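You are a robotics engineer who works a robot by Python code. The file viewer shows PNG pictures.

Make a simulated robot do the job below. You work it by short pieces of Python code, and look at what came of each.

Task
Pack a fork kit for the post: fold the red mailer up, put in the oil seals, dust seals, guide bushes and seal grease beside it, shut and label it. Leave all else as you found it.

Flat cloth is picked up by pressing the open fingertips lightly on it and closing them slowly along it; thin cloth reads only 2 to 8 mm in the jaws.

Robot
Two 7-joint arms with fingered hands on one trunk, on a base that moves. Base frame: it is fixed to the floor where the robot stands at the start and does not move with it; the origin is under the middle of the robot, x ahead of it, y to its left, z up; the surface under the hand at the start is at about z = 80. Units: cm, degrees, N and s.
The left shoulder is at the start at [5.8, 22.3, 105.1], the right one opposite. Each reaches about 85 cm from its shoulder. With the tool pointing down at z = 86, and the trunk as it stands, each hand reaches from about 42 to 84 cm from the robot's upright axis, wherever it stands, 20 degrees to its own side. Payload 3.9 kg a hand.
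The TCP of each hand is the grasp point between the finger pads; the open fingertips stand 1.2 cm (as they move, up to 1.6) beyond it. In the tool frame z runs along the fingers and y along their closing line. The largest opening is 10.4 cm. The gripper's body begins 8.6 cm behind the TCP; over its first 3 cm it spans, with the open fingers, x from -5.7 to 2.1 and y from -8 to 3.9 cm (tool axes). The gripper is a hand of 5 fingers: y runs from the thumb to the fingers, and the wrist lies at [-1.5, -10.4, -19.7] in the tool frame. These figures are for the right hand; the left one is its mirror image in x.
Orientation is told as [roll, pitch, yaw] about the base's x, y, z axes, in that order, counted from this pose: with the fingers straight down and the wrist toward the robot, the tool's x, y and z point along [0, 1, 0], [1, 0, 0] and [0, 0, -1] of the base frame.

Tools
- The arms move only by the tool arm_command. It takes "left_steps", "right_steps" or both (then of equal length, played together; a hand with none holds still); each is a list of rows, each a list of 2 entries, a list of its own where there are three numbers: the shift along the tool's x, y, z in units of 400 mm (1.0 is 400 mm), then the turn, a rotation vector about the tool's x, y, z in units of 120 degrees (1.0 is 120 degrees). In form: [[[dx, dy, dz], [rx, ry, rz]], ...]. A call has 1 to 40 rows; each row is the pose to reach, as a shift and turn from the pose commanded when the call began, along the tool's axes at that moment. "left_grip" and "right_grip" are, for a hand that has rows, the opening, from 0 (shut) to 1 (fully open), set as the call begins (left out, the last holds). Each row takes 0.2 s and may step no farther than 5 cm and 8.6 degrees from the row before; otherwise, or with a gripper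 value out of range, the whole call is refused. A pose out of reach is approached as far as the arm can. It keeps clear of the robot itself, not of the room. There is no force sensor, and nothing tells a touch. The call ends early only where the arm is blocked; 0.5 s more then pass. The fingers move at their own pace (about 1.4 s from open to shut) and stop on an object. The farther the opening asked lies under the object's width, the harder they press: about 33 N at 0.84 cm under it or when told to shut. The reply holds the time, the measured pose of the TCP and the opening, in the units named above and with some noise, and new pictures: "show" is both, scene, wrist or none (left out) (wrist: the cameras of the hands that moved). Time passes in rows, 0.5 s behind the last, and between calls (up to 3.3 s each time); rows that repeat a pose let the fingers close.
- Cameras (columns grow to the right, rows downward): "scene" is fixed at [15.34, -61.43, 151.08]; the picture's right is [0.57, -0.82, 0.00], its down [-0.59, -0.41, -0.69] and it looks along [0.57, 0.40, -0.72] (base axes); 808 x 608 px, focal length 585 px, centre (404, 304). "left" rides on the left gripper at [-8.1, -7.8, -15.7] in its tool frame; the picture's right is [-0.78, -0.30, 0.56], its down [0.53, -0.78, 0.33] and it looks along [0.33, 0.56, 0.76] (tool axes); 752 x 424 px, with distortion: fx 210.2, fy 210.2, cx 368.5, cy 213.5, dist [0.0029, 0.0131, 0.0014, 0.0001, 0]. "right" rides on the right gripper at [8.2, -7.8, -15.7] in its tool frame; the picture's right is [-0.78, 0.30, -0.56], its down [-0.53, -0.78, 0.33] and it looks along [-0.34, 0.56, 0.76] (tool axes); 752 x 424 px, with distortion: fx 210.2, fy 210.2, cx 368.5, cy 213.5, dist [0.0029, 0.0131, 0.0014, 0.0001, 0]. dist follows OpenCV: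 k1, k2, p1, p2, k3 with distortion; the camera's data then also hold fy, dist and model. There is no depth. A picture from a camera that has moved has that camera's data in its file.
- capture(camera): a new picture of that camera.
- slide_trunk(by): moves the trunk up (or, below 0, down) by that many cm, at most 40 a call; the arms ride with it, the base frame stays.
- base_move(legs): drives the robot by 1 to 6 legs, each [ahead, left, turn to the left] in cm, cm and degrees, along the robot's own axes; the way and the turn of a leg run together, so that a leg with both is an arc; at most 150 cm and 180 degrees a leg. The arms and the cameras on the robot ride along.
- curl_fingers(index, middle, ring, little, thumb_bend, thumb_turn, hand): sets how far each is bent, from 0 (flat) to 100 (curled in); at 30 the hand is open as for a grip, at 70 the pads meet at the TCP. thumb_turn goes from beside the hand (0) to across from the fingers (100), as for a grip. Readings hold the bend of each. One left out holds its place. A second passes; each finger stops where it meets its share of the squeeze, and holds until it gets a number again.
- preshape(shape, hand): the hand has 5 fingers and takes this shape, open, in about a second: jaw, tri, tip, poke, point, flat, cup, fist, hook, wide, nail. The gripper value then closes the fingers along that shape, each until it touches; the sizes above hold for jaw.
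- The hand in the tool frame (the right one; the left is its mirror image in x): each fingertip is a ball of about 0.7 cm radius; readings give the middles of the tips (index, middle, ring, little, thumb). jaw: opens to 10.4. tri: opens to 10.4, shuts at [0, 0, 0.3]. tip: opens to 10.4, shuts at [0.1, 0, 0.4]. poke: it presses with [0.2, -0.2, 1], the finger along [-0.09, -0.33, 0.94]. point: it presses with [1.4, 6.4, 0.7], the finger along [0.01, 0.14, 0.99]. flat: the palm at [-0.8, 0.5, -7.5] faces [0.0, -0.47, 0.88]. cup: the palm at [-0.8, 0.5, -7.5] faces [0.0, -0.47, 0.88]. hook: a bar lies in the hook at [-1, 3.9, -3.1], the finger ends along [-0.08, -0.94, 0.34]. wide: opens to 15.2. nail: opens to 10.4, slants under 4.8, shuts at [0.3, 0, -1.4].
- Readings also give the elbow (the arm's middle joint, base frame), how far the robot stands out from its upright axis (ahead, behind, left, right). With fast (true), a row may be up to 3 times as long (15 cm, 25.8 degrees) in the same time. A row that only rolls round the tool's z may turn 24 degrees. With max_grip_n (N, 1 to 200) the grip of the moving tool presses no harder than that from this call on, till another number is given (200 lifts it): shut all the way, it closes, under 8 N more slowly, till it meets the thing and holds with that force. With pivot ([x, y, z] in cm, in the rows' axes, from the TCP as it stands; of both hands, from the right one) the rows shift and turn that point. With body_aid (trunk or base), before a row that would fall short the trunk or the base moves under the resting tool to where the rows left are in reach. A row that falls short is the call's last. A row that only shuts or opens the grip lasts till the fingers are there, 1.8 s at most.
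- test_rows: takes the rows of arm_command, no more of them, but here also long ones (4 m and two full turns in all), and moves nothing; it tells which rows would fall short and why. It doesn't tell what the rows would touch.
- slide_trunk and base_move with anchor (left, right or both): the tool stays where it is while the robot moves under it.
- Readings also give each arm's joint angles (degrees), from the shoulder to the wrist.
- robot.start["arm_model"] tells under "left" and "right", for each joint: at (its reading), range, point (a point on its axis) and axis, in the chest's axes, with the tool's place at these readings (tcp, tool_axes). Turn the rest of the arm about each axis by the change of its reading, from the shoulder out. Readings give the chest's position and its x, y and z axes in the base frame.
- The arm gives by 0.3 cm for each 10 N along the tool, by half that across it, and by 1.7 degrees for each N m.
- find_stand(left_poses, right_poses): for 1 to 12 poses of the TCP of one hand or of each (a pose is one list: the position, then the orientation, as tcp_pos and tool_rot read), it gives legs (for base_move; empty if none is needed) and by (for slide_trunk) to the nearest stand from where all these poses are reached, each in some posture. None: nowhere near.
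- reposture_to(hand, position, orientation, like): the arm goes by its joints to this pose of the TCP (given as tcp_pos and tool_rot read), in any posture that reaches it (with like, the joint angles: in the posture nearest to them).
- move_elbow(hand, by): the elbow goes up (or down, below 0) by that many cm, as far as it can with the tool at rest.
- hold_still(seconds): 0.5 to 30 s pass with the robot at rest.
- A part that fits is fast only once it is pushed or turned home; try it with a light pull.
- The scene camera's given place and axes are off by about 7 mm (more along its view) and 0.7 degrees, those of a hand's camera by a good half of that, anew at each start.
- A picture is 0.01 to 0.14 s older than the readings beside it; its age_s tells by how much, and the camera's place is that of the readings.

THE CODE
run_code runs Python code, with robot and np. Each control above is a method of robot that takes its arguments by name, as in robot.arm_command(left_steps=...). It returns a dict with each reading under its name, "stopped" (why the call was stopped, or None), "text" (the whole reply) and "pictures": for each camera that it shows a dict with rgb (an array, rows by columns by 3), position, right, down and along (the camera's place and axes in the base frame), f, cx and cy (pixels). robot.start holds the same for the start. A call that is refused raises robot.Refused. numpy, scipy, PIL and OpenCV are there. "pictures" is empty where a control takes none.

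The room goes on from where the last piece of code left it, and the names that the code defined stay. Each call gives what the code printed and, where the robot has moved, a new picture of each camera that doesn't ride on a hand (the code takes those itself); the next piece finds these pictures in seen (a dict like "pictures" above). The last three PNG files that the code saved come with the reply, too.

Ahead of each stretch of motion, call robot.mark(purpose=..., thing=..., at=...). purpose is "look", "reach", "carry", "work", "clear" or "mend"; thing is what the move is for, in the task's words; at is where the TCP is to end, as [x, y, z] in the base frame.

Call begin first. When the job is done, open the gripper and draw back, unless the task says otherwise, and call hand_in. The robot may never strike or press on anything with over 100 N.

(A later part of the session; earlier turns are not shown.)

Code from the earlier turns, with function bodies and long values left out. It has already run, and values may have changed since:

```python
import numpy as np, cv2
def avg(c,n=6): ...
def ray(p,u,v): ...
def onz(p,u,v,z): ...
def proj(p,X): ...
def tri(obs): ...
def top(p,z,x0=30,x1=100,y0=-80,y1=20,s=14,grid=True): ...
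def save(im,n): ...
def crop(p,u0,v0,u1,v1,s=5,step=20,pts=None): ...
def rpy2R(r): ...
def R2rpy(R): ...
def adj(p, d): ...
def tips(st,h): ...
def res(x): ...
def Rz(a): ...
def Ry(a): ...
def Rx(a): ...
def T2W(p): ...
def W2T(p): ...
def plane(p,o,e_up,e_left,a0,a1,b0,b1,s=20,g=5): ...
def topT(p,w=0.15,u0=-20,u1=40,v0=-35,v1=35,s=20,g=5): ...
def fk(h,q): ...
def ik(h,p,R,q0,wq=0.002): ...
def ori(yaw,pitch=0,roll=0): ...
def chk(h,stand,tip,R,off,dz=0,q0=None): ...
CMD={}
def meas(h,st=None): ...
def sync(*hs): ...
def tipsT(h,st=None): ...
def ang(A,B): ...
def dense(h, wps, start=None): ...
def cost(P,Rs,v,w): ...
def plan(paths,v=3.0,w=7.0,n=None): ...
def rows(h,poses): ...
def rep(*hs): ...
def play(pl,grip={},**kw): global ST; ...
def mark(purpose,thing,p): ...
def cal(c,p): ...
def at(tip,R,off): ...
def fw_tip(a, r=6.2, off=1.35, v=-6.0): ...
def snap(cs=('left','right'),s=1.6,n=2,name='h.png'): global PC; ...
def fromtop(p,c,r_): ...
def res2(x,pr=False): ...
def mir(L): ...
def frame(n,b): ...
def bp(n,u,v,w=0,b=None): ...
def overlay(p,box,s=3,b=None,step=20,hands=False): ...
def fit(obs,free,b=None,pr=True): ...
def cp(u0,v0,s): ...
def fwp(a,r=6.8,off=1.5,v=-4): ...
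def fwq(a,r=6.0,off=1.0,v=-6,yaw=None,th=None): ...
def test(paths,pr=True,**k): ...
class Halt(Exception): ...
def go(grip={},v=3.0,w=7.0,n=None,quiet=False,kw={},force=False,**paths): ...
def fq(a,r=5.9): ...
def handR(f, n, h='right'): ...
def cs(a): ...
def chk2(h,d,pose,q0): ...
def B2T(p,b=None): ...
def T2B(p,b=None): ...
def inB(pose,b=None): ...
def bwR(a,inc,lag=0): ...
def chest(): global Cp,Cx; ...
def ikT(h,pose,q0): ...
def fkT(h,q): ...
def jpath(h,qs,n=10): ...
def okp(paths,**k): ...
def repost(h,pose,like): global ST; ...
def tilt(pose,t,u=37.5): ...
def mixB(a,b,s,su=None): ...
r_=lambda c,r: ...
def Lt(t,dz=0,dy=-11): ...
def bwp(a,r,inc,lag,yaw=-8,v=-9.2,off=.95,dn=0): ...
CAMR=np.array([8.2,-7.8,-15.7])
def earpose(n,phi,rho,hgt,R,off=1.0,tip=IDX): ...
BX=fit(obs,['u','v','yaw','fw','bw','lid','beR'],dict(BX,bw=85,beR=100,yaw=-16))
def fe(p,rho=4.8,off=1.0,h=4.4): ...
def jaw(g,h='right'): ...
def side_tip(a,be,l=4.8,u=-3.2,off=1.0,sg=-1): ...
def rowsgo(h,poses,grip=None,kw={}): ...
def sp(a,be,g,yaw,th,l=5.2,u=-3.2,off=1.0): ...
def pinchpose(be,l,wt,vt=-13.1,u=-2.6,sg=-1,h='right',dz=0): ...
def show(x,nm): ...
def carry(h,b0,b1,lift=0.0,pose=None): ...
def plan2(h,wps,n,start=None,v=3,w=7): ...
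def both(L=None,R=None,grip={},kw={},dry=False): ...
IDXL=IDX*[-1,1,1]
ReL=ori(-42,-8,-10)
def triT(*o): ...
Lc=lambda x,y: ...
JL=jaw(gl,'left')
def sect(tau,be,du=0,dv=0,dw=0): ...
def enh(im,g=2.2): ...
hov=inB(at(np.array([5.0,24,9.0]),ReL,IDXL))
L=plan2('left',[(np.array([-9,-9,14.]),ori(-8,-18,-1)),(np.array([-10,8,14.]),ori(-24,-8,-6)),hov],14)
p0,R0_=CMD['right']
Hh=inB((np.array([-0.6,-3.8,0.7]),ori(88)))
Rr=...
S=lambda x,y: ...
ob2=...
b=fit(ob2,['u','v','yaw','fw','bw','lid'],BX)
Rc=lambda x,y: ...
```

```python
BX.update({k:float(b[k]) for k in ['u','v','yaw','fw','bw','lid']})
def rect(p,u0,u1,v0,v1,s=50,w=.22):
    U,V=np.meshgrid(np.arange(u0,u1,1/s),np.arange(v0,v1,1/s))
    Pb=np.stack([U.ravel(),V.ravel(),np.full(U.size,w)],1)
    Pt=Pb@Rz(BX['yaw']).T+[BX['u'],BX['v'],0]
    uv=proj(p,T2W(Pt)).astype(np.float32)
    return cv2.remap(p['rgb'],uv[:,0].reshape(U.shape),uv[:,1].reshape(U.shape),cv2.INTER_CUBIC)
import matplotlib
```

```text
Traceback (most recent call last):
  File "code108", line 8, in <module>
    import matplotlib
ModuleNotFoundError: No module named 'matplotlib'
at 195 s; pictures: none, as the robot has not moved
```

```python
snap((),n=16)
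def prof(c,u0,u1,v0,v1):
    im=rect(PC[c],u0,u1,v0,v1,20).astype(float);return im.mean(1)
for c in ('left','scene'):
    print(c)
    a=prof(c,3.3,4.9,10,13);m=prof(c,-1.5,1.5,10,13);m2=prof(c,1,2.2,10,13)
    for i in range(0,60,2): print(round(10+i/20,2),a[i].round(0),m[i].round(0),m2[i,0].round(0))
ims=[rect(PC[c],-8.5,8.5,10,29.5,40) for c in ('left','scene')]
for im in ims:
    for v in range(11,30): cv2.line(im,(0,(v-10)*40),(10,(v-10)*40),(255,255,0),1);cv2.putText(im,str(v),(12,(v-10)*40+5),0,.45,(255,255,0),1)
save(np.hstack(ims),'z.png')
```

```text
left
10.0 [143.  56.  52.] [155.  64.  59.] 153.0
10.1 [143.  56.  52.] [155.  65.  59.] 153.0
10.2 [143.  56.  52.] [155.  65.  59.] 153.0
10.3 [143.  56.  51.] [155.  65.  59.] 153.0
10.4 [143.  56.  51.] [155.  65.  60.] 153.0
10.5 [143.  56.  51.] [156.  65.  60.] 153.0
10.6 [142.  56.  51.] [156.  65.  60.] 154.0
10.7 [142.  56.  51.] [157.  65.  61.] 154.0
10.8 [140.  56.  52.] [157.  65.  61.] 154.0
10.9 [138.  57.  52.] [157.  65.  61.] 155.0
11.0 [132.  57.  52.] [157.  66.  61.] 155.0
11.1 [125.  56.  51.] [158.  66.  62.] 156.0
11.2 [115.  55.  50.] [158.  66.  62.] 156.0
11.3 [105.  54.  51.] [157.  66.  62.] 156.0
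11.4 [99. 57. 54.] [157.  67.  63.] 156.0
11.5 [98. 62. 60.] [157.  67.  63.] 156.0
11.6 [102.  68.  67.] [156.  67.  63.] 154.0
11.7 [108.  71.  71.] [155.  67.  62.] 153.0
11.8 [114.  70.  70.] [154.  67.  62.] 151.0
11.9 [118.  67.  65.] [153.  66.  62.] 150.0
12.0 [120.  61.  58.] [152.  66.  61.] 148.0
12.1 [122.  56.  52.] [150.  65.  60.] 147.0
12.2 [124.  53.  49.] [150.  64.  59.] 147.0
12.3 [127.  52.  47.] [150.  63.  58.] 148.0
12.4 [130.  52.  47.] [151.  64.  58.] 150.0
12.5 [133.  52.  48.] [153.  64.  59.] 152.0
12.6 [136.  53.  49.] [155.  65.  60.] 155.0
12.7 [139.  54.  49.] [158.  65.  61.] 158.0
12.8 [140.  54.  50.] [160.  65.  61.] 160.0
12.9 [142.  54.  51.] [160.  65.  61.] 162.0
scene
10.0 [138.  53.  49.] [149.  61.  56.] 147.0
10.1 [138.  53.  49.] [149.  61.  56.] 147.0
10.2 [137.  53.  49.] [149.  62.  56.] 147.0
10.3 [137.  53.  49.] [150.  62.  57.] 147.0
10.4 [137.  52.  48.] [150.  62.  57.] 148.0
10.5 [136.  52.  48.] [150.  62.  57.] 148.0
10.6 [135.  52.  48.] [151.  62.  57.] 148.0
10.7 [133.  51.  47.] [151.  62.  58.] 148.0
10.8 [132.  50.  46.] [152.  62.  58.] 147.0
10.9 [130.  50.  46.] [152.  62.  58.] 148.0
11.0 [125.  50.  47.] [152.  62.  58.] 148.0
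11.1 [116.  51.  49.] [152.  62.  59.] 149.0
11.2 [106.  61.  60.] [152.  63.  59.] 149.0
11.3 [98. 74. 76.] [152.  63.  60.] 150.0
11.4 [89. 81. 84.] [151.  64.  60.] 149.0
11.5 [94. 89. 92.] [150.  63.  59.] 148.0
11.6 [79. 65. 67.] [150.  63.  59.] 149.0
11.7 [66. 32. 31.] [149.  64.  59.] 149.0
11.8 [105.  51.  49.] [148.  64.  59.] 149.0
11.9 [127.  59.  56.] [147.  63.  59.] 147.0
12.0 [123.  49.  45.] [145.  63.  58.] 142.0
12.1 [122.  48.  43.] [143.  61.  56.] 140.0
12.2 [123.  49.  43.] [140.  59.  53.] 142.0
12.3 [125.  51.  44.] [141.  59.  53.] 145.0
12.4 [128.  51.  45.] [145.  60.  55.] 148.0
12.5 [132.  52.  47.] [148.  61.  56.] 151.0
12.6 [135.  52.  48.] [151.  62.  57.] 153.0
12.7 [137.  52.  49.] [154.  63.  59.] 155.0
12.8 [138.  52.  49.] [155.  62.  59.] 157.0
12.9 [139.  51.  49.] [155.  61.  58.] 158.0
at 195 s; pictures: z.png
```

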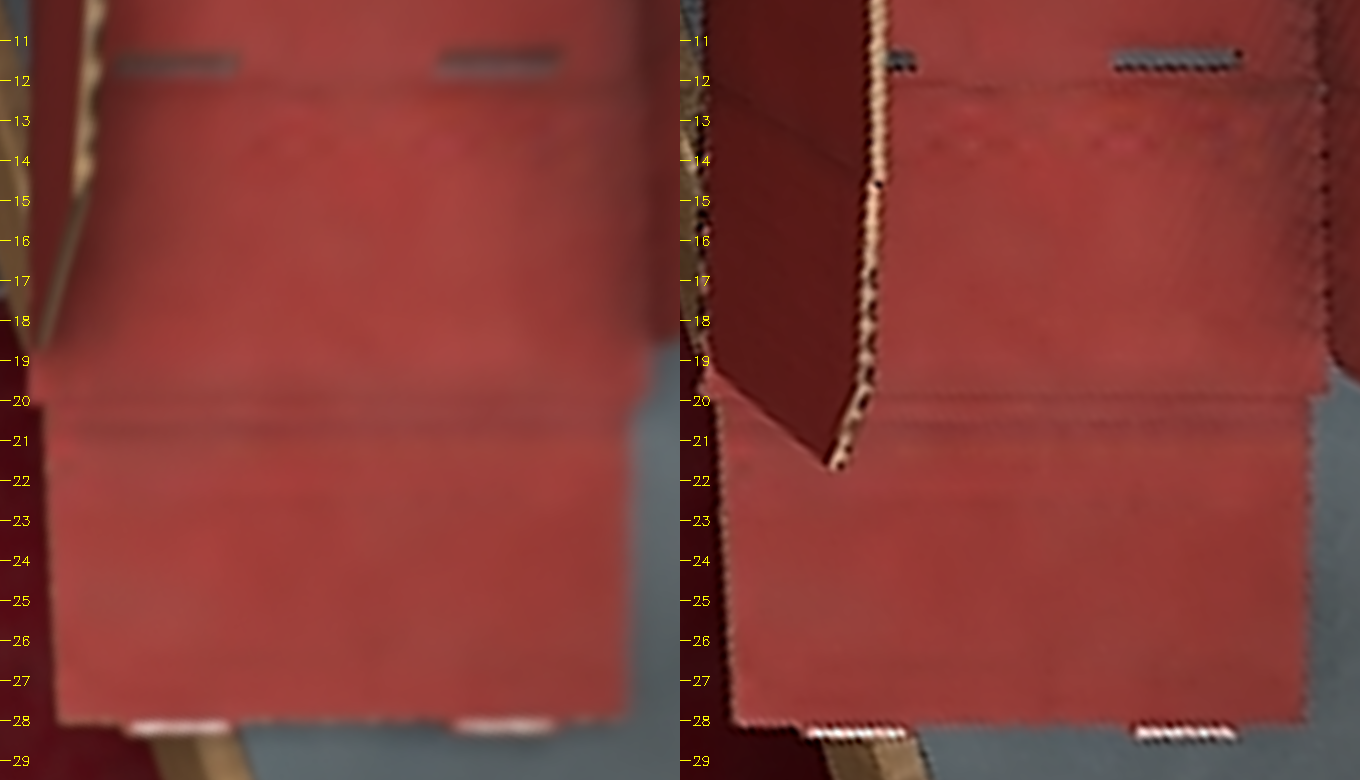

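```python
mark('reach','red mailer: shape the left fingers for pushing',CMD['left'][0])
ST=robot.curl_fingers(index=22,middle=22,ring=22,little=22,thumb_bend=5,thumb_turn=0,hand='left')
print(ST['left_fingertips'],ST['left_bend'])
FL_=np.array(ST['left_fingertips'])
gr=.15;JR=jaw(gr)
p0,R0_=CMD['right']
Rh=inB(at(np.array([-.6,-11.1,10.0]),ori(90),JR[0]))
Rr=plan2('right',[(p0+[0,0,2.5],R0_),inB((np.array([-.5,-4.3,8.5]),ori(89))),inB((np.array([-.3,-8,11.3]),ori(90))),Rh],10)
RLi=ori(-90,-14,0)
Lh=inB(at(np.array([0.,-3.6,5.2]),RLi,IDXL))
L=[CMD['left']]+plan2('left',[inB(at(np.array([1.5,13,9.]),ori(-66,-11,-5),IDXL)),inB(at(np.array([0,3,7.]),ori(-87,-13,0),IDXL)),Lh],11)
for (p,R),(q,Q) in zip(L,Rr+[Rr[-1]]*3): print(T2B(p+R@FL_[0]).round(1),T2B(p+R@FL_[3]).round(1),T2B(p+R@FL_[4]).round(1),T2B(p+R@(CAMR*[-1,1,1])).round(0),'|',T2B(q+Q@JR[0]).round(1),T2B(q+Q@JR[2]).round(1))
both(L,Rr,dry=True)
```

```text
[[-0.66, 6.96, -0.2], [1.11, 7.36, 0.23], [2.93, 7.03, -0.45], [4.59, 6.35, -2.27], [-9.91, -5.71, -6.33]] [22.0, 22.0, 22.0, 22.0, 3.0, 21.0]
[ 5.1 24.1  9. ] [ 8.3 28.7 10.1] [-10.4  27.4  14.8] [-11.  32.  23.] | [-1.4 -2.2  1.4] [-0.9 -5.3  1.5]
[ 4.4 22.5  9.1] [ 7.9 26.9 10.2] [-10.9  26.7  14.7] [-11.  31.  23.] | [-1.4 -2.2  3.3] [-0.9 -5.3  3.4]
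[ 3.4 19.5  9.1] [ 7.3 23.5 10.3] [-11.5  25.3  14.3] [-11.  30.  23.] | [-1.3 -2.4  5.2] [-0.8 -5.4  5.3]
[ 2.5 16.5  9.1] [ 6.7 20.1 10.4] [-11.9  23.9  13.9] [-11.  28.  23.] | [-1.2 -2.6  7.1] [-0.6 -5.6  7.2]
[ 1.6 13.6  9.1] [ 6.2 16.7 10.5] [-12.   22.4  13.5] [-11.  27.  22.] | [-1.  -3.2  8.9] [-0.5 -6.3  9. ]
[ 1.  10.8  8.8] [ 5.7 13.4 10.4] [-11.9  20.9  12.9] [-11.  25.  22.] | [-1.  -4.6 10.2] [-0.4 -7.6 10.3]
[0.6 8.1 8.3] [ 5.6 10.3 10. ] [-11.3  19.3  12. ] [-10.  24.  21.] | [-0.9 -6.4 10.9] [-0.3 -9.4 11. ]
[0.3 5.5 7.7] [5.4 7.2 9.4] [-10.6  17.8  11.1] [-9. 22. 20.] | [-0.8 -8.3 10.9] [ -0.2 -11.3  11. ]
[0.  2.9 7. ] [5.2 4.2 8.9] [-9.9 16.2 10.1] [-8. 20. 19.] | [ -0.7 -10.1  10.4] [ -0.1 -13.2  10.6]
[0.  0.4 6.4] [5.2 1.6 8.2] [-9.6 13.8  9.4] [-8. 18. 18.] | [ -0.6 -11.1  10. ] [ -0.  -14.1  10.1]
[ 0.  -2.2  5.6] [ 5.3 -1.   7.5] [-9.4 11.5  8.6] [-8. 16. 17.] | [ -0.6 -11.1  10. ] [ -0.  -14.1  10.1]
[ 0.  -3.5  5.2] [ 5.3 -2.5  7.1] [-9.3 10.2  8.1] [-8. 15. 17.] | [ -0.6 -11.1  10. ] [ -0.  -14.1  10.1]
12 rows ok
at 197 s; pictures: scene
```

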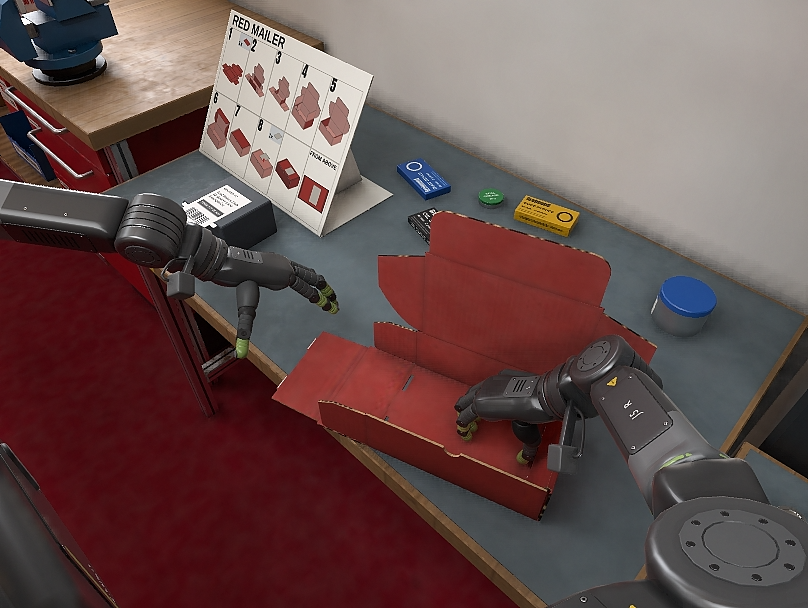

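```python
ST=robot.preshape(shape='flat',hand='left');print(ST['left_fingertips'],ST['left_bend'])
ST=robot.curl_fingers(index=22,middle=22,ring=22,little=22,hand='left')
print(ST['left_fingertips'],ST['left_bend'])
FL_=np.array(ST['left_fingertips'])
for (p,R),(q,Q) in zip(L,Rr+[Rr[-1]]*3): print(T2B(p+R@FL_[0]).round(1),T2B(p+R@FL_[3]).round(1),T2B(p+R@FL_[4]).round(1))
```

```text
[[-1.15, 9.1, -1.73], [1.1, 10.25, -1.59], [3.23, 9.36, -1.99], [5.37, 7.21, -3.35], [-4.76, 5.36, -4.72]] [3.0, 3.0, 4.0, 3.0, 34.0, 9.0]
[[-0.76, 6.99, -0.33], [1.08, 7.35, 0.06], [2.88, 7.14, -0.4], [4.88, 6.18, -2.17], [-4.09, 5.61, -4.7]] [23.0, 22.0, 22.0, 22.0, 32.0, 10.0]
[ 5.  24.   9.2] [ 8.3 29.   9.9] [ 1.8 23.6 13.8]
[ 4.4 22.4  9.2] [ 8.  27.2 10. ] [ 1.1 22.1 13.8]
[ 3.4 19.5  9.3] [ 7.4 23.8 10.2] [-0.1 19.5 13.8]
[ 2.4 16.5  9.3] [ 6.9 20.4 10.3] [-1.1 16.9 13.7]
[ 1.6 13.6  9.2] [ 6.4 17.  10.3] [-2.  14.3 13.5]
[ 0.9 10.7  9. ] [ 6.  13.7 10.2] [-2.7 11.9 13.2]
[0.5 8.  8.5] [ 5.8 10.5  9.8] [-3.1  9.6 12.6]
[0.2 5.5 7.8] [5.7 7.4 9.3] [-3.3  7.3 11.8]
[-0.1  2.9  7.1] [5.5 4.4 8.8] [-3.5  5.1 11.1]
[-0.1  0.4  6.5] [5.5 1.8 8.1] [-3.5  2.6 10.4]
[-0.1 -2.2  5.8] [ 5.5 -0.9  7.4] [-3.4  0.2  9.7]
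[-0.1 -3.5  5.4] [ 5.5 -2.3  7. ] [-3.4 -1.2  9.3]
at 199 s; pictures: scene
```

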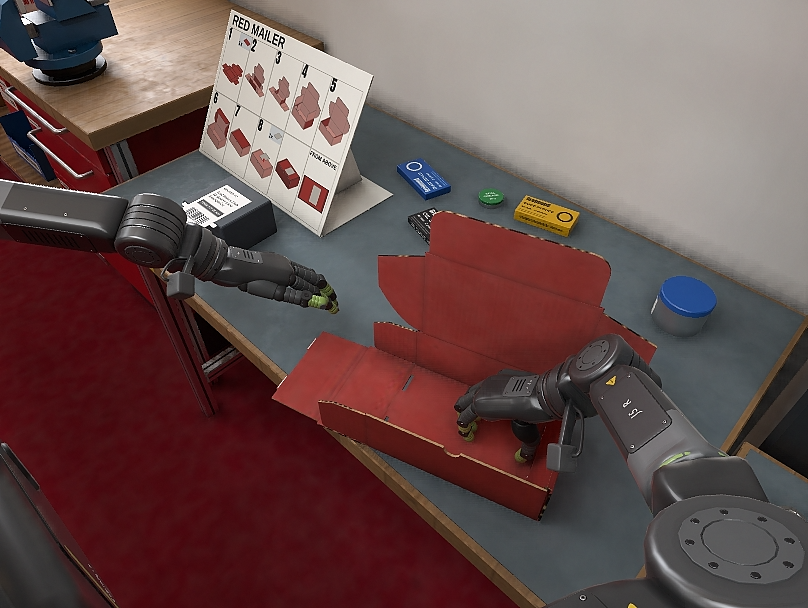

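```python
Lh=inB(at(np.array([-.5,-3.6,5.2]),RLi,IDXL))
L=[CMD['left']]+plan2('left',[inB(at(np.array([0.5,14,9.]),ori(-66,-11,-5),IDXL)),inB(at(np.array([-.5,3,7.]),ori(-87,-13,0),IDXL)),Lh],11)
mark('mend','red mailer: both hands to the right inner wall',Rh[0])
both(L,Rr,grip={'right':gr})
print(np.array([T2B(p) for p in tipsT('right')]).round(2))
snap(n=4)
```

```text
left tcp [ 0.12 -2.7   2.94] rpy [  0.2 -13.5 -72.4] err [ 0.22  0.09 -0.42] 0.5 open 4.19 q [ 66  28 -81  88  84 -37 -23] elbow [-20.  37.  22.]
right tcp [  4.52 -17.81  10.61] rpy [  0.    0.2 107.4] err [-0.   -0.02  0.23] 0.3 open 1.53 q [ 101   33 -120   63  -32   70   85] elbow [-18. -38.  39.]
[[ -0.62 -11.06  10.2 ]
 [  1.16 -11.07  10.26]
 [  2.67 -10.94  10.56]
 [  4.38 -10.87  11.82]
 [ -0.05 -14.11  10.28]]
at 202 s; pictures: scene, h.png
```

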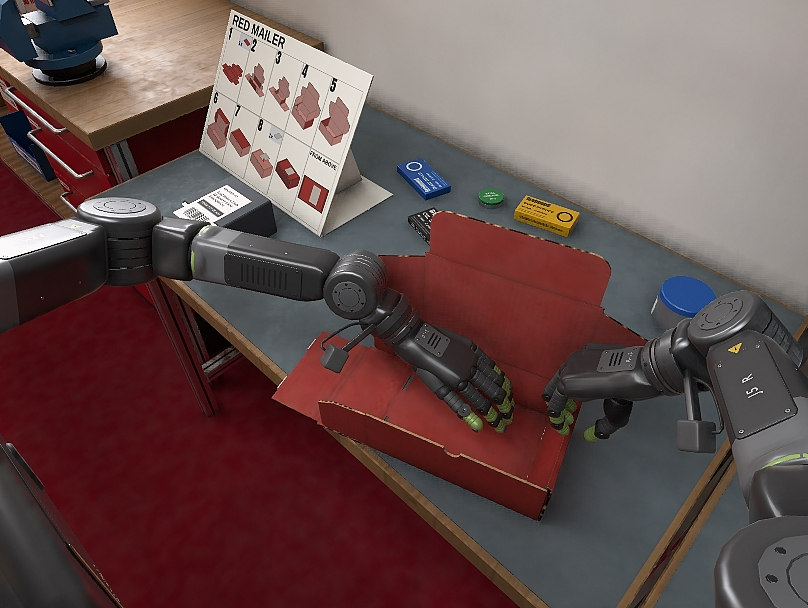

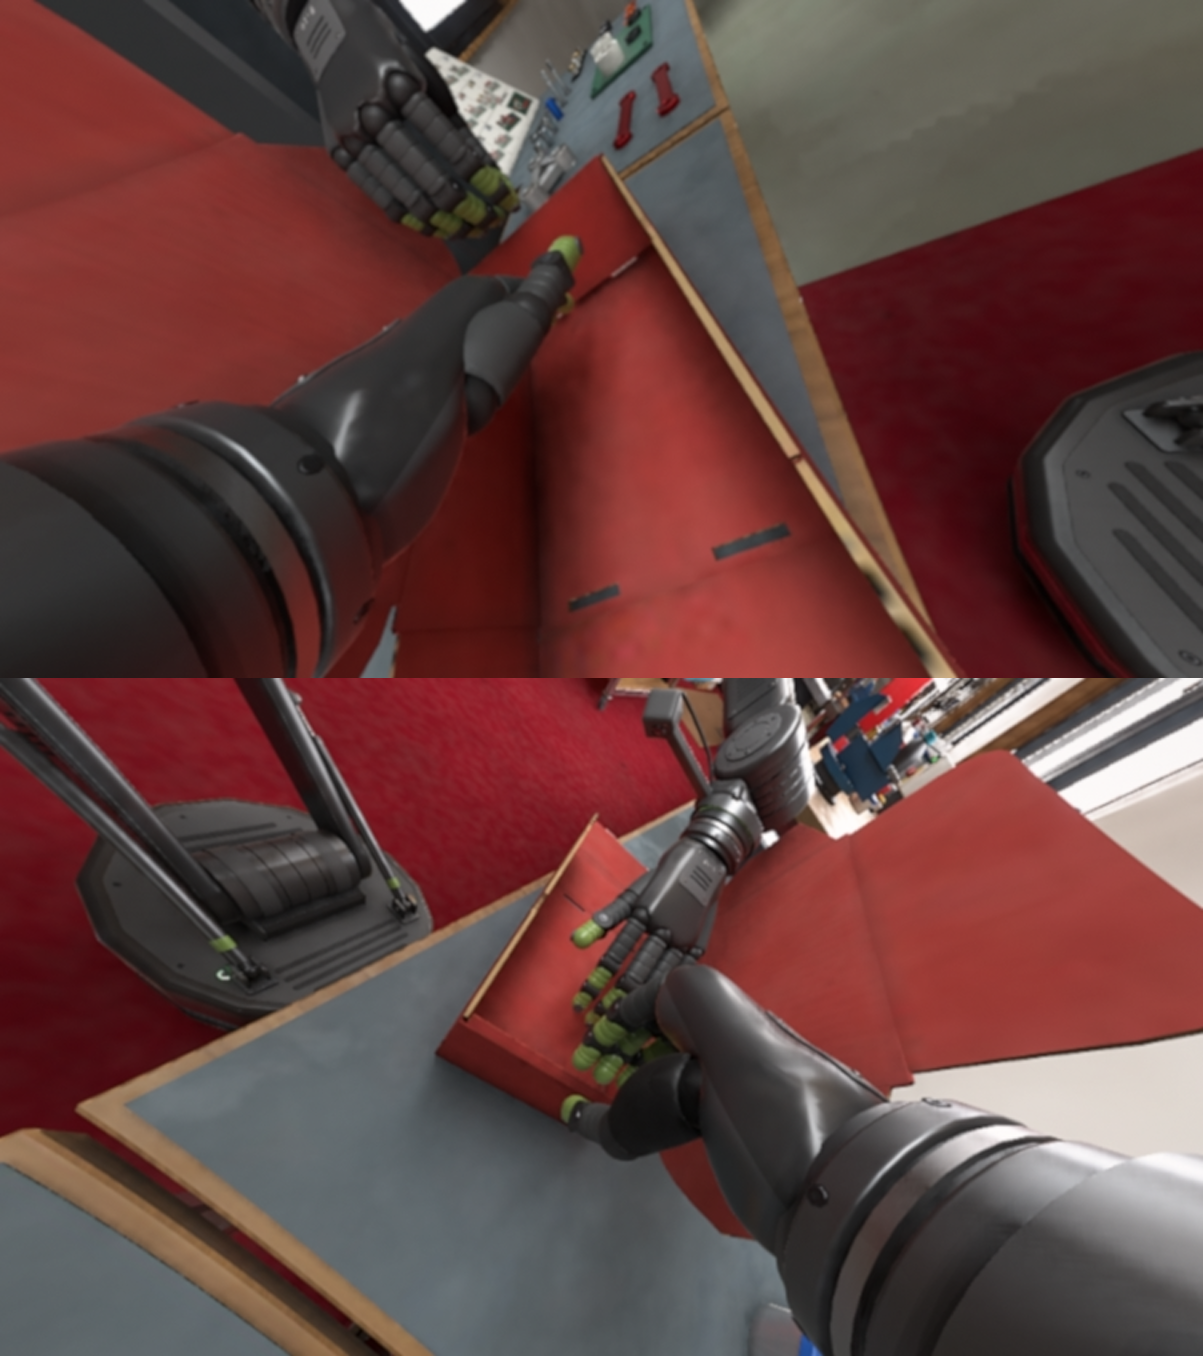

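```python
snap((),n=8)
save(np.hstack([enh(crop(PC['left'],330,85,430,205,8,10),1.4),enh(crop(PC['right'],270,190,400,310,8,10),1.4)]),'z2.png')
save(enh(crop(PC['scene'],480,390,620,530,7,10),1.3),'z.png')
for w in (.2,.5,.8): print(w,[proj(PC['left'],T2W(B2T(np.array([-4.0,v,w])))).round(1) for v in (-11.05,-10,-8.5,-7)])
```

```text
0.2 [array([387.3, 162. ]), array([389. , 165.8]), array([391.5, 171.6]), array([394.3, 177.9])]
0.5 [array([386.1, 160.6]), array([387.7, 164.4]), array([390.3, 170.2]), array([393. , 176.5])]
0.8 [array([384.9, 159.2]), array([386.5, 163. ]), array([389. , 168.8]), array([391.7, 175. ])]
at 202 s; pictures: z2.png, z.png
```

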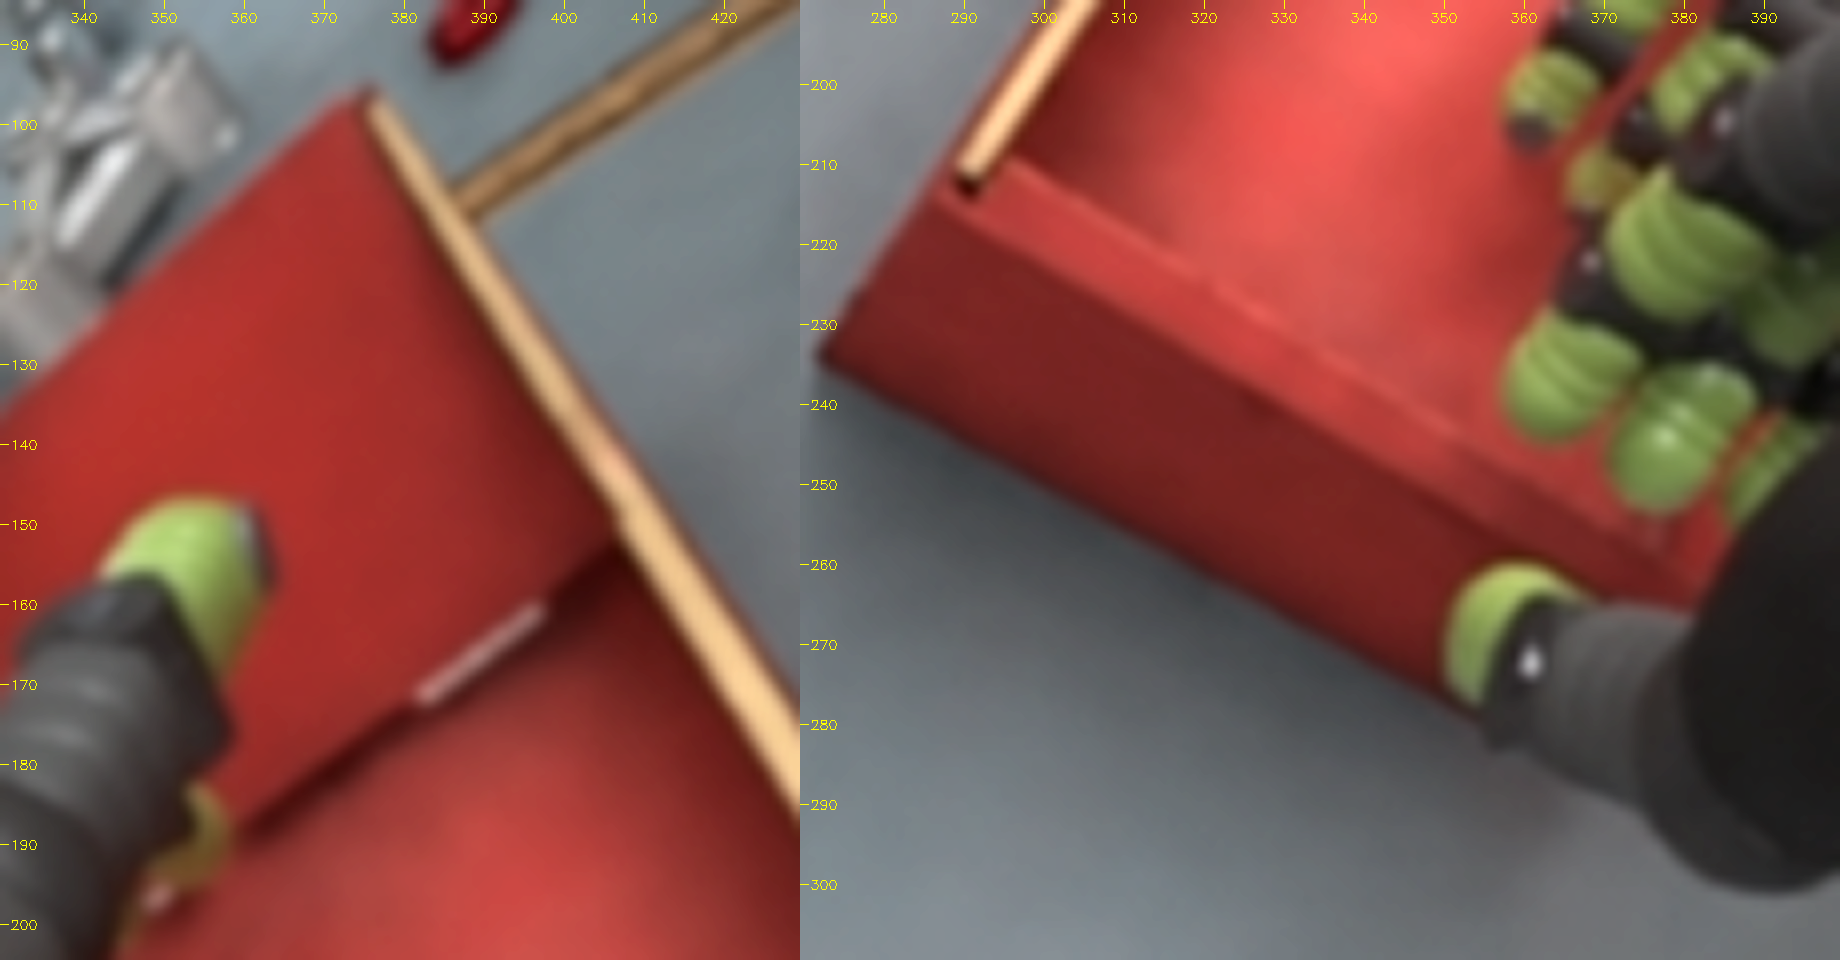

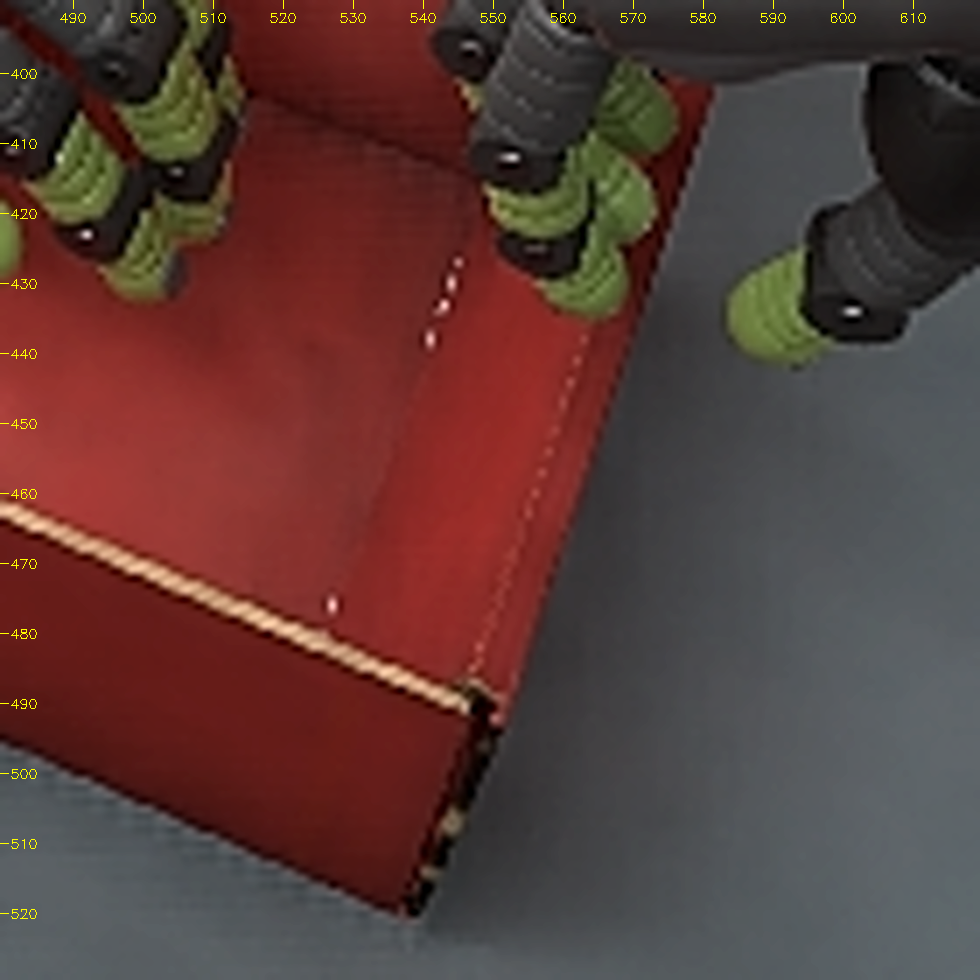

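```python
def Rpress(w): return inB(at(np.array([-.6,-11.05,w]),ori(90),JR[0]))
def Lpush(v,w=2.0): return inB(at(np.array([-.5,v,w]),RLi,IDXL))
def look():
    e=meas('right')[0]-CMD['right'][0];print('R err',T2B(e+[BX['u'],BX['v'],0]).round(2),'tips',np.array([T2B(p) for p in tipsT('right')[:3]]).round(2).tolist())
    e=meas('left')[0]-CMD['left'][0];print('L err',T2B(e+[BX['u'],BX['v'],0]).round(2),'tips',np.array([T2B(p) for p in tipsT('left')[:3]]).round(2).tolist())
    snap((),n=8)
    q=proj(PC['left'],T2W(B2T(np.array([-4.0,-11.05,.22]))));x,y=int(q[0]),int(q[1])
    print('slot at',q.round(1))
    save(np.hstack([enh(crop(PC['left'],x-55,y-85,x+40,y+35,8,10),1.4),enh(crop(PC['right'],270,190,400,310,8,10),1.4)]),'z2.png')
mark('work','red mailer: press the right fold flat',Rpress(7.2)[0])
both(plan2('left',[Lpush(-6.6,2.6)],5),plan2('right',[Rpress(7.2)],5))
look()
```

```text
left tcp [ 0.97 -5.43  0.65] rpy [  0.2 -13.6 -72.4] err [ 0.15  0.22 -0.11] 0.4 open 4.19 q [ 64  23 -81  82  83 -35 -24] elbow [-20.  34.  21.]
right tcp [  4.27 -17.7    7.7 ] rpy [  0.    0.2 107.4] err [-0.24  0.03  0.12] 0.3 open 1.56 q [  98   32 -120   62  -33   69   83] elbow [-18. -38.  38.]
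R err [-0.22  0.1   0.12] tips [[-0.83, -10.88, 7.29], [0.95, -10.89, 7.35], [2.46, -10.77, 7.65]]
L err [ 0.21  0.16 -0.11] tips [[-0.4, -6.4, 2.61], [1.44, -6.84, 2.32], [3.23, -6.53, 2.73]]
slot at [380.  161.7]
at 205 s; pictures: scene, z2.png
```

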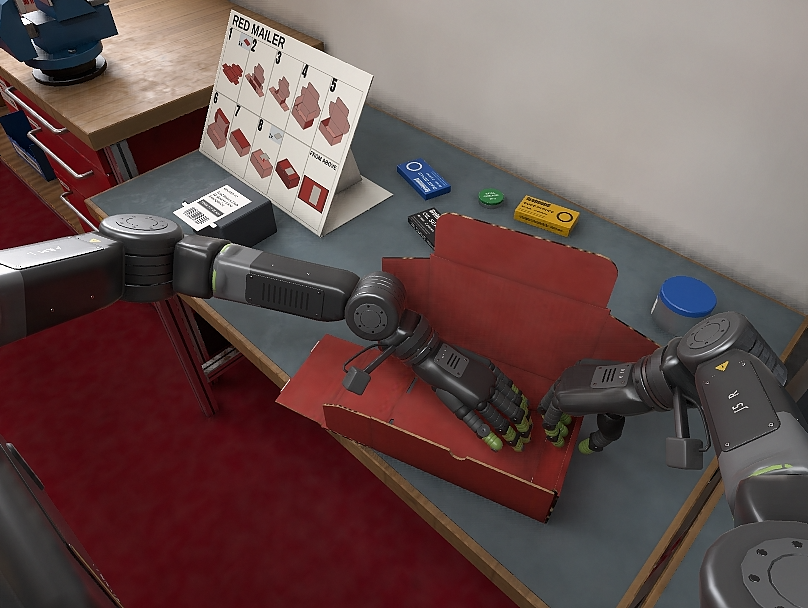

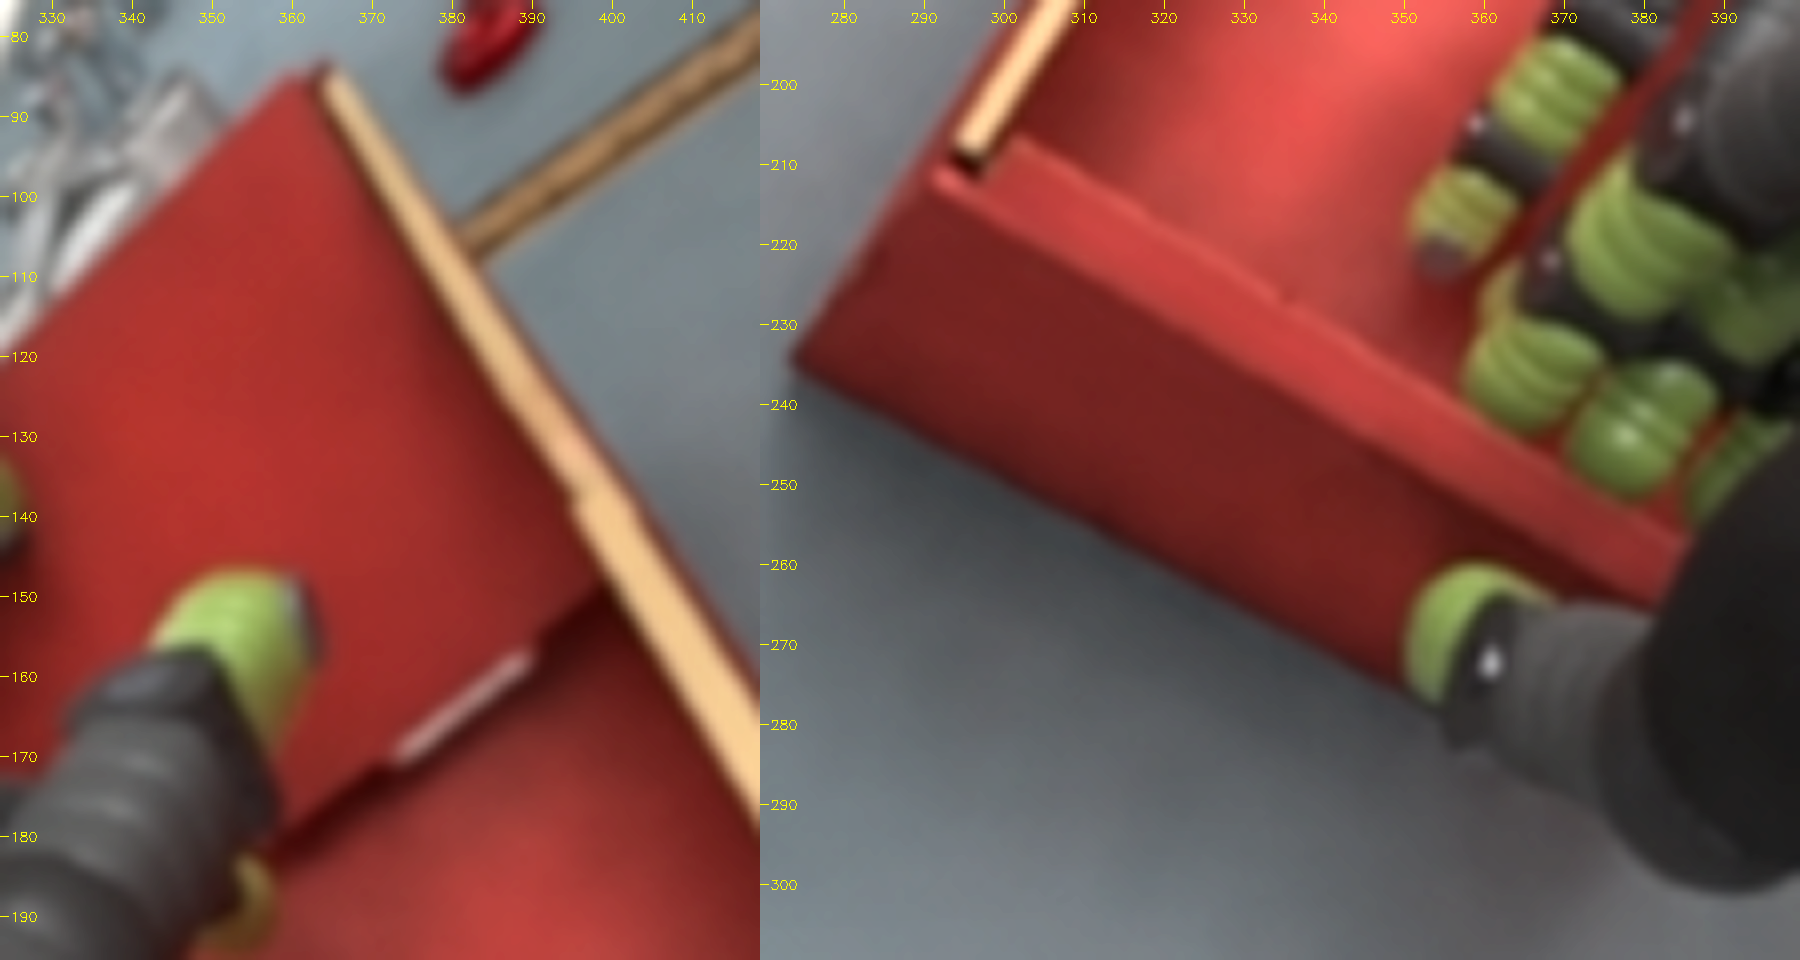

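```python
snap((),n=8)
save(enh(crop(PC['scene'],500,390,620,530,7,10),1.3),'z.png')
Rc=lambda x,y:(270+(x-760)/8-.5,190+y/8-.5)
for nm,xy,z in [('outer bot',(792,360),.1),('outer bot2',(1390,682),.1),('outer top',(935,184),7.9),('outer top2',(1560,555),7.9),('ridge',(1022,140),8.35),('ridge2',(1460,405),8.35),('ridge3',(1680,535),8.35)]:
    print(nm,T2B(W2T(onz(PC['right'],*Rc(*xy),79.98+z))).round(2))
print(T2B(W2T(PC['right']['position'])))
tp=tipsT('right');print([proj(PC['right'],T2W(p)).round(1) for p in tp[:2]],[proj(PC['scene'],T2W(p)).round(1) for p in tp[[0,4]]])
```

```text
outer bot [ -7.48 -12.45   0.1 ]
outer bot2 [  2.61 -12.44   0.1 ]
outer top [ -7.54 -12.75   7.9 ]
outer top2 [  0.52 -12.74   7.9 ]
ridge [ -7.08 -12.06   8.35]
ridge2 [ -1.53 -12.     8.35]
ridge3 [  1.74 -11.93   8.35]
[ -8.33 -20.28  24.15]
[array([360.9, 236.5]), array([375.2, 245.2])] [array([555.9, 441.1]), array([581.9, 446.7])]
at 205 s; pictures: z.png
```

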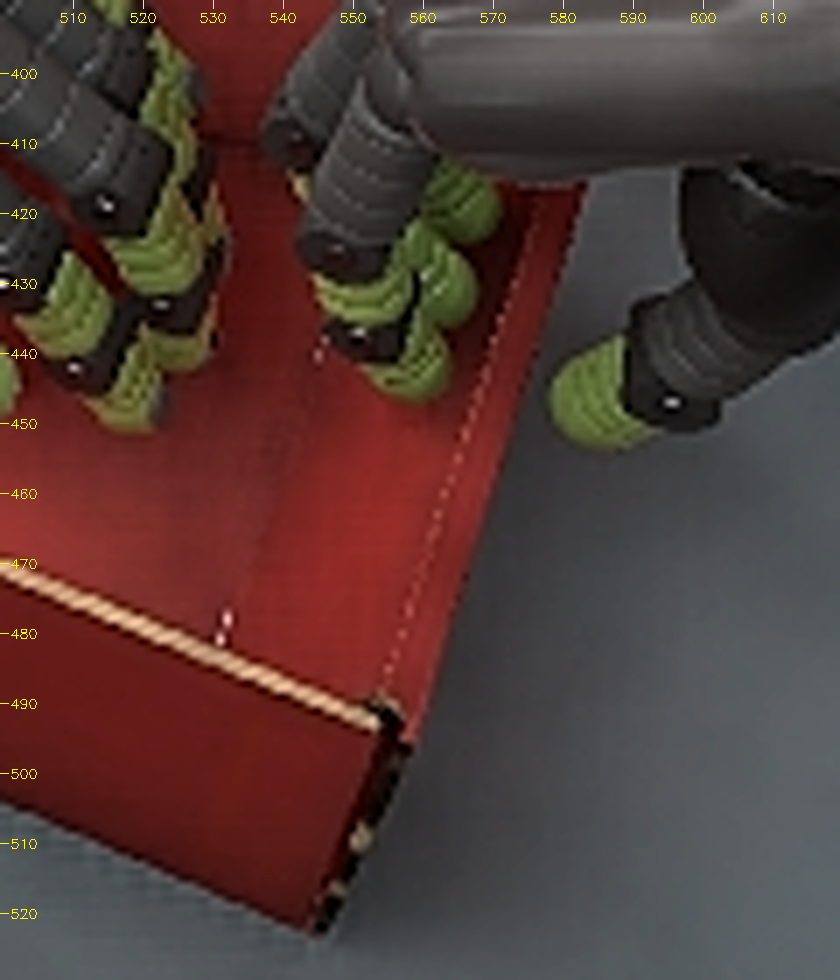

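```python
BX['u']+=0.68*np.sin(np.radians(BX['yaw']));BX['v']-=0.68*np.cos(np.radians(BX['yaw']))
print(T2B(CMD['right'][0]+CMD['right'][1]@JR[0]))
VR=-11.42
def Rpress(w,v=None): return inB(at(np.array([-.6,VR if v is None else v,w]),ori(90),JR[0]))
mark('work','red mailer: press the right fold flat',Rpress(8.2)[0])
both(R=[Rpress(8.6,-10.37),Rpress(9.8,-10.7),Rpress(9.9,-11.35),Rpress(9.4),Rpress(8.8),Rpress(8.2)])
look()
```

```text
[ -0.6  -10.37   7.2 ]
right tcp [  4.74 -18.55   9.27] rpy [ -0.2  -0.2 107.6] err [-0.09  0.19  0.69] 0.3 open 1.62 q [  98   32 -119   59  -32   71   82] elbow [-18. -38.  38.]
R err [-0.03  0.21  0.69] tips [[-0.62, -11.23, 8.89], [1.1, -11.31, 9.03], [2.65, -11.03, 9.24]]
L err [ 0.1   0.18 -0.1 ] tips [[-0.51, -5.7, 2.62], [1.33, -6.14, 2.33], [3.13, -5.83, 2.74]]
slot at [379.2 159.5]
at 206 s; pictures: scene, z2.png
```

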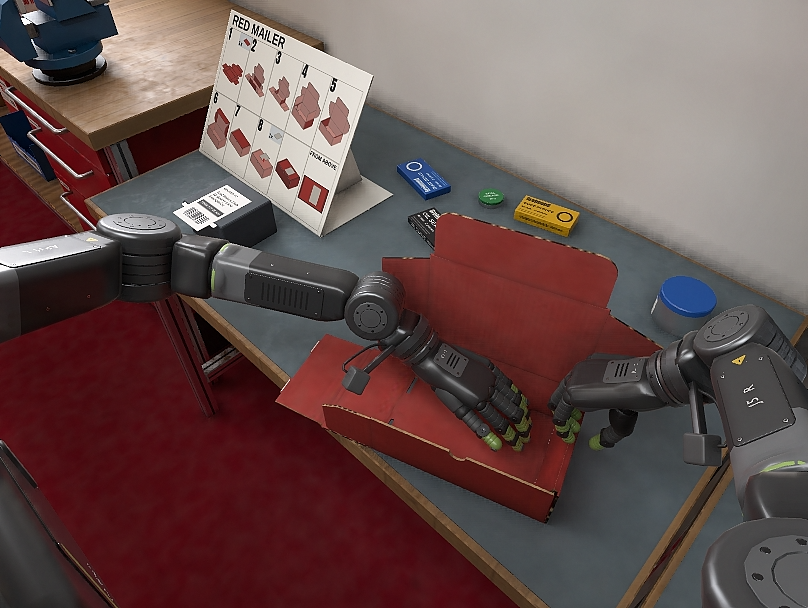

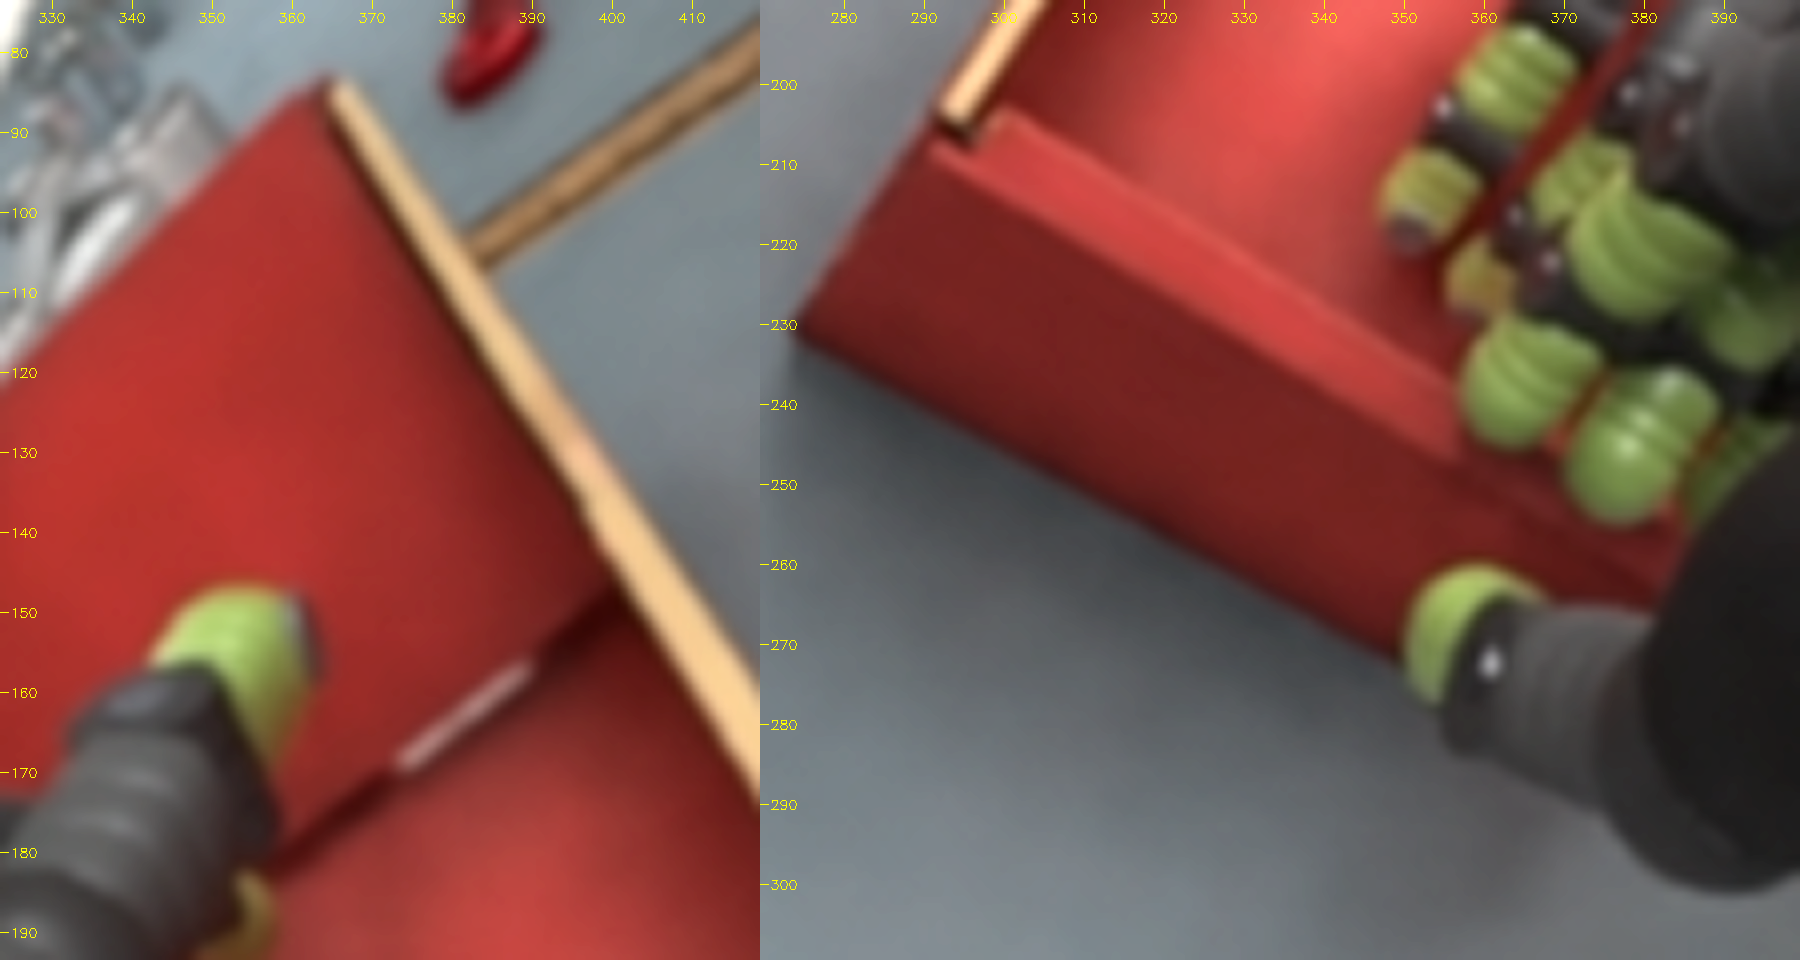

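```python
both(plan2('left',[Lpush(-7.6,2.1)],3),plan2('right',[Rpress(7.05)],3))
look()
```

```text
left tcp [ 1.46 -7.07  0.16] rpy [  0.3 -13.6 -72.4] err [ 0.13  0.18 -0.1 ] 0.5 open 4.19 q [ 63  19 -81  77  84 -35 -27] elbow [-19.  32.  21.]
right tcp [  4.86 -18.62   9.08] rpy [ -0.8  -0.6 107.3] err [0.04 0.12 1.65] 1.1 open 1.49 q [  98   32 -119   59  -32   71   81] elbow [-18. -37.  38.]
R err [0.07 0.1  1.65] tips [[-0.46, -11.07, 8.57], [1.22, -11.53, 8.91], [2.75, -11.15, 9.09]]
L err [ 0.18  0.13 -0.1 ] tips [[-0.43, -7.43, 2.12], [1.41, -7.87, 1.84], [3.21, -7.56, 2.24]]
slot at [379.8 163.5]
at 208 s; pictures: scene, z2.png
```

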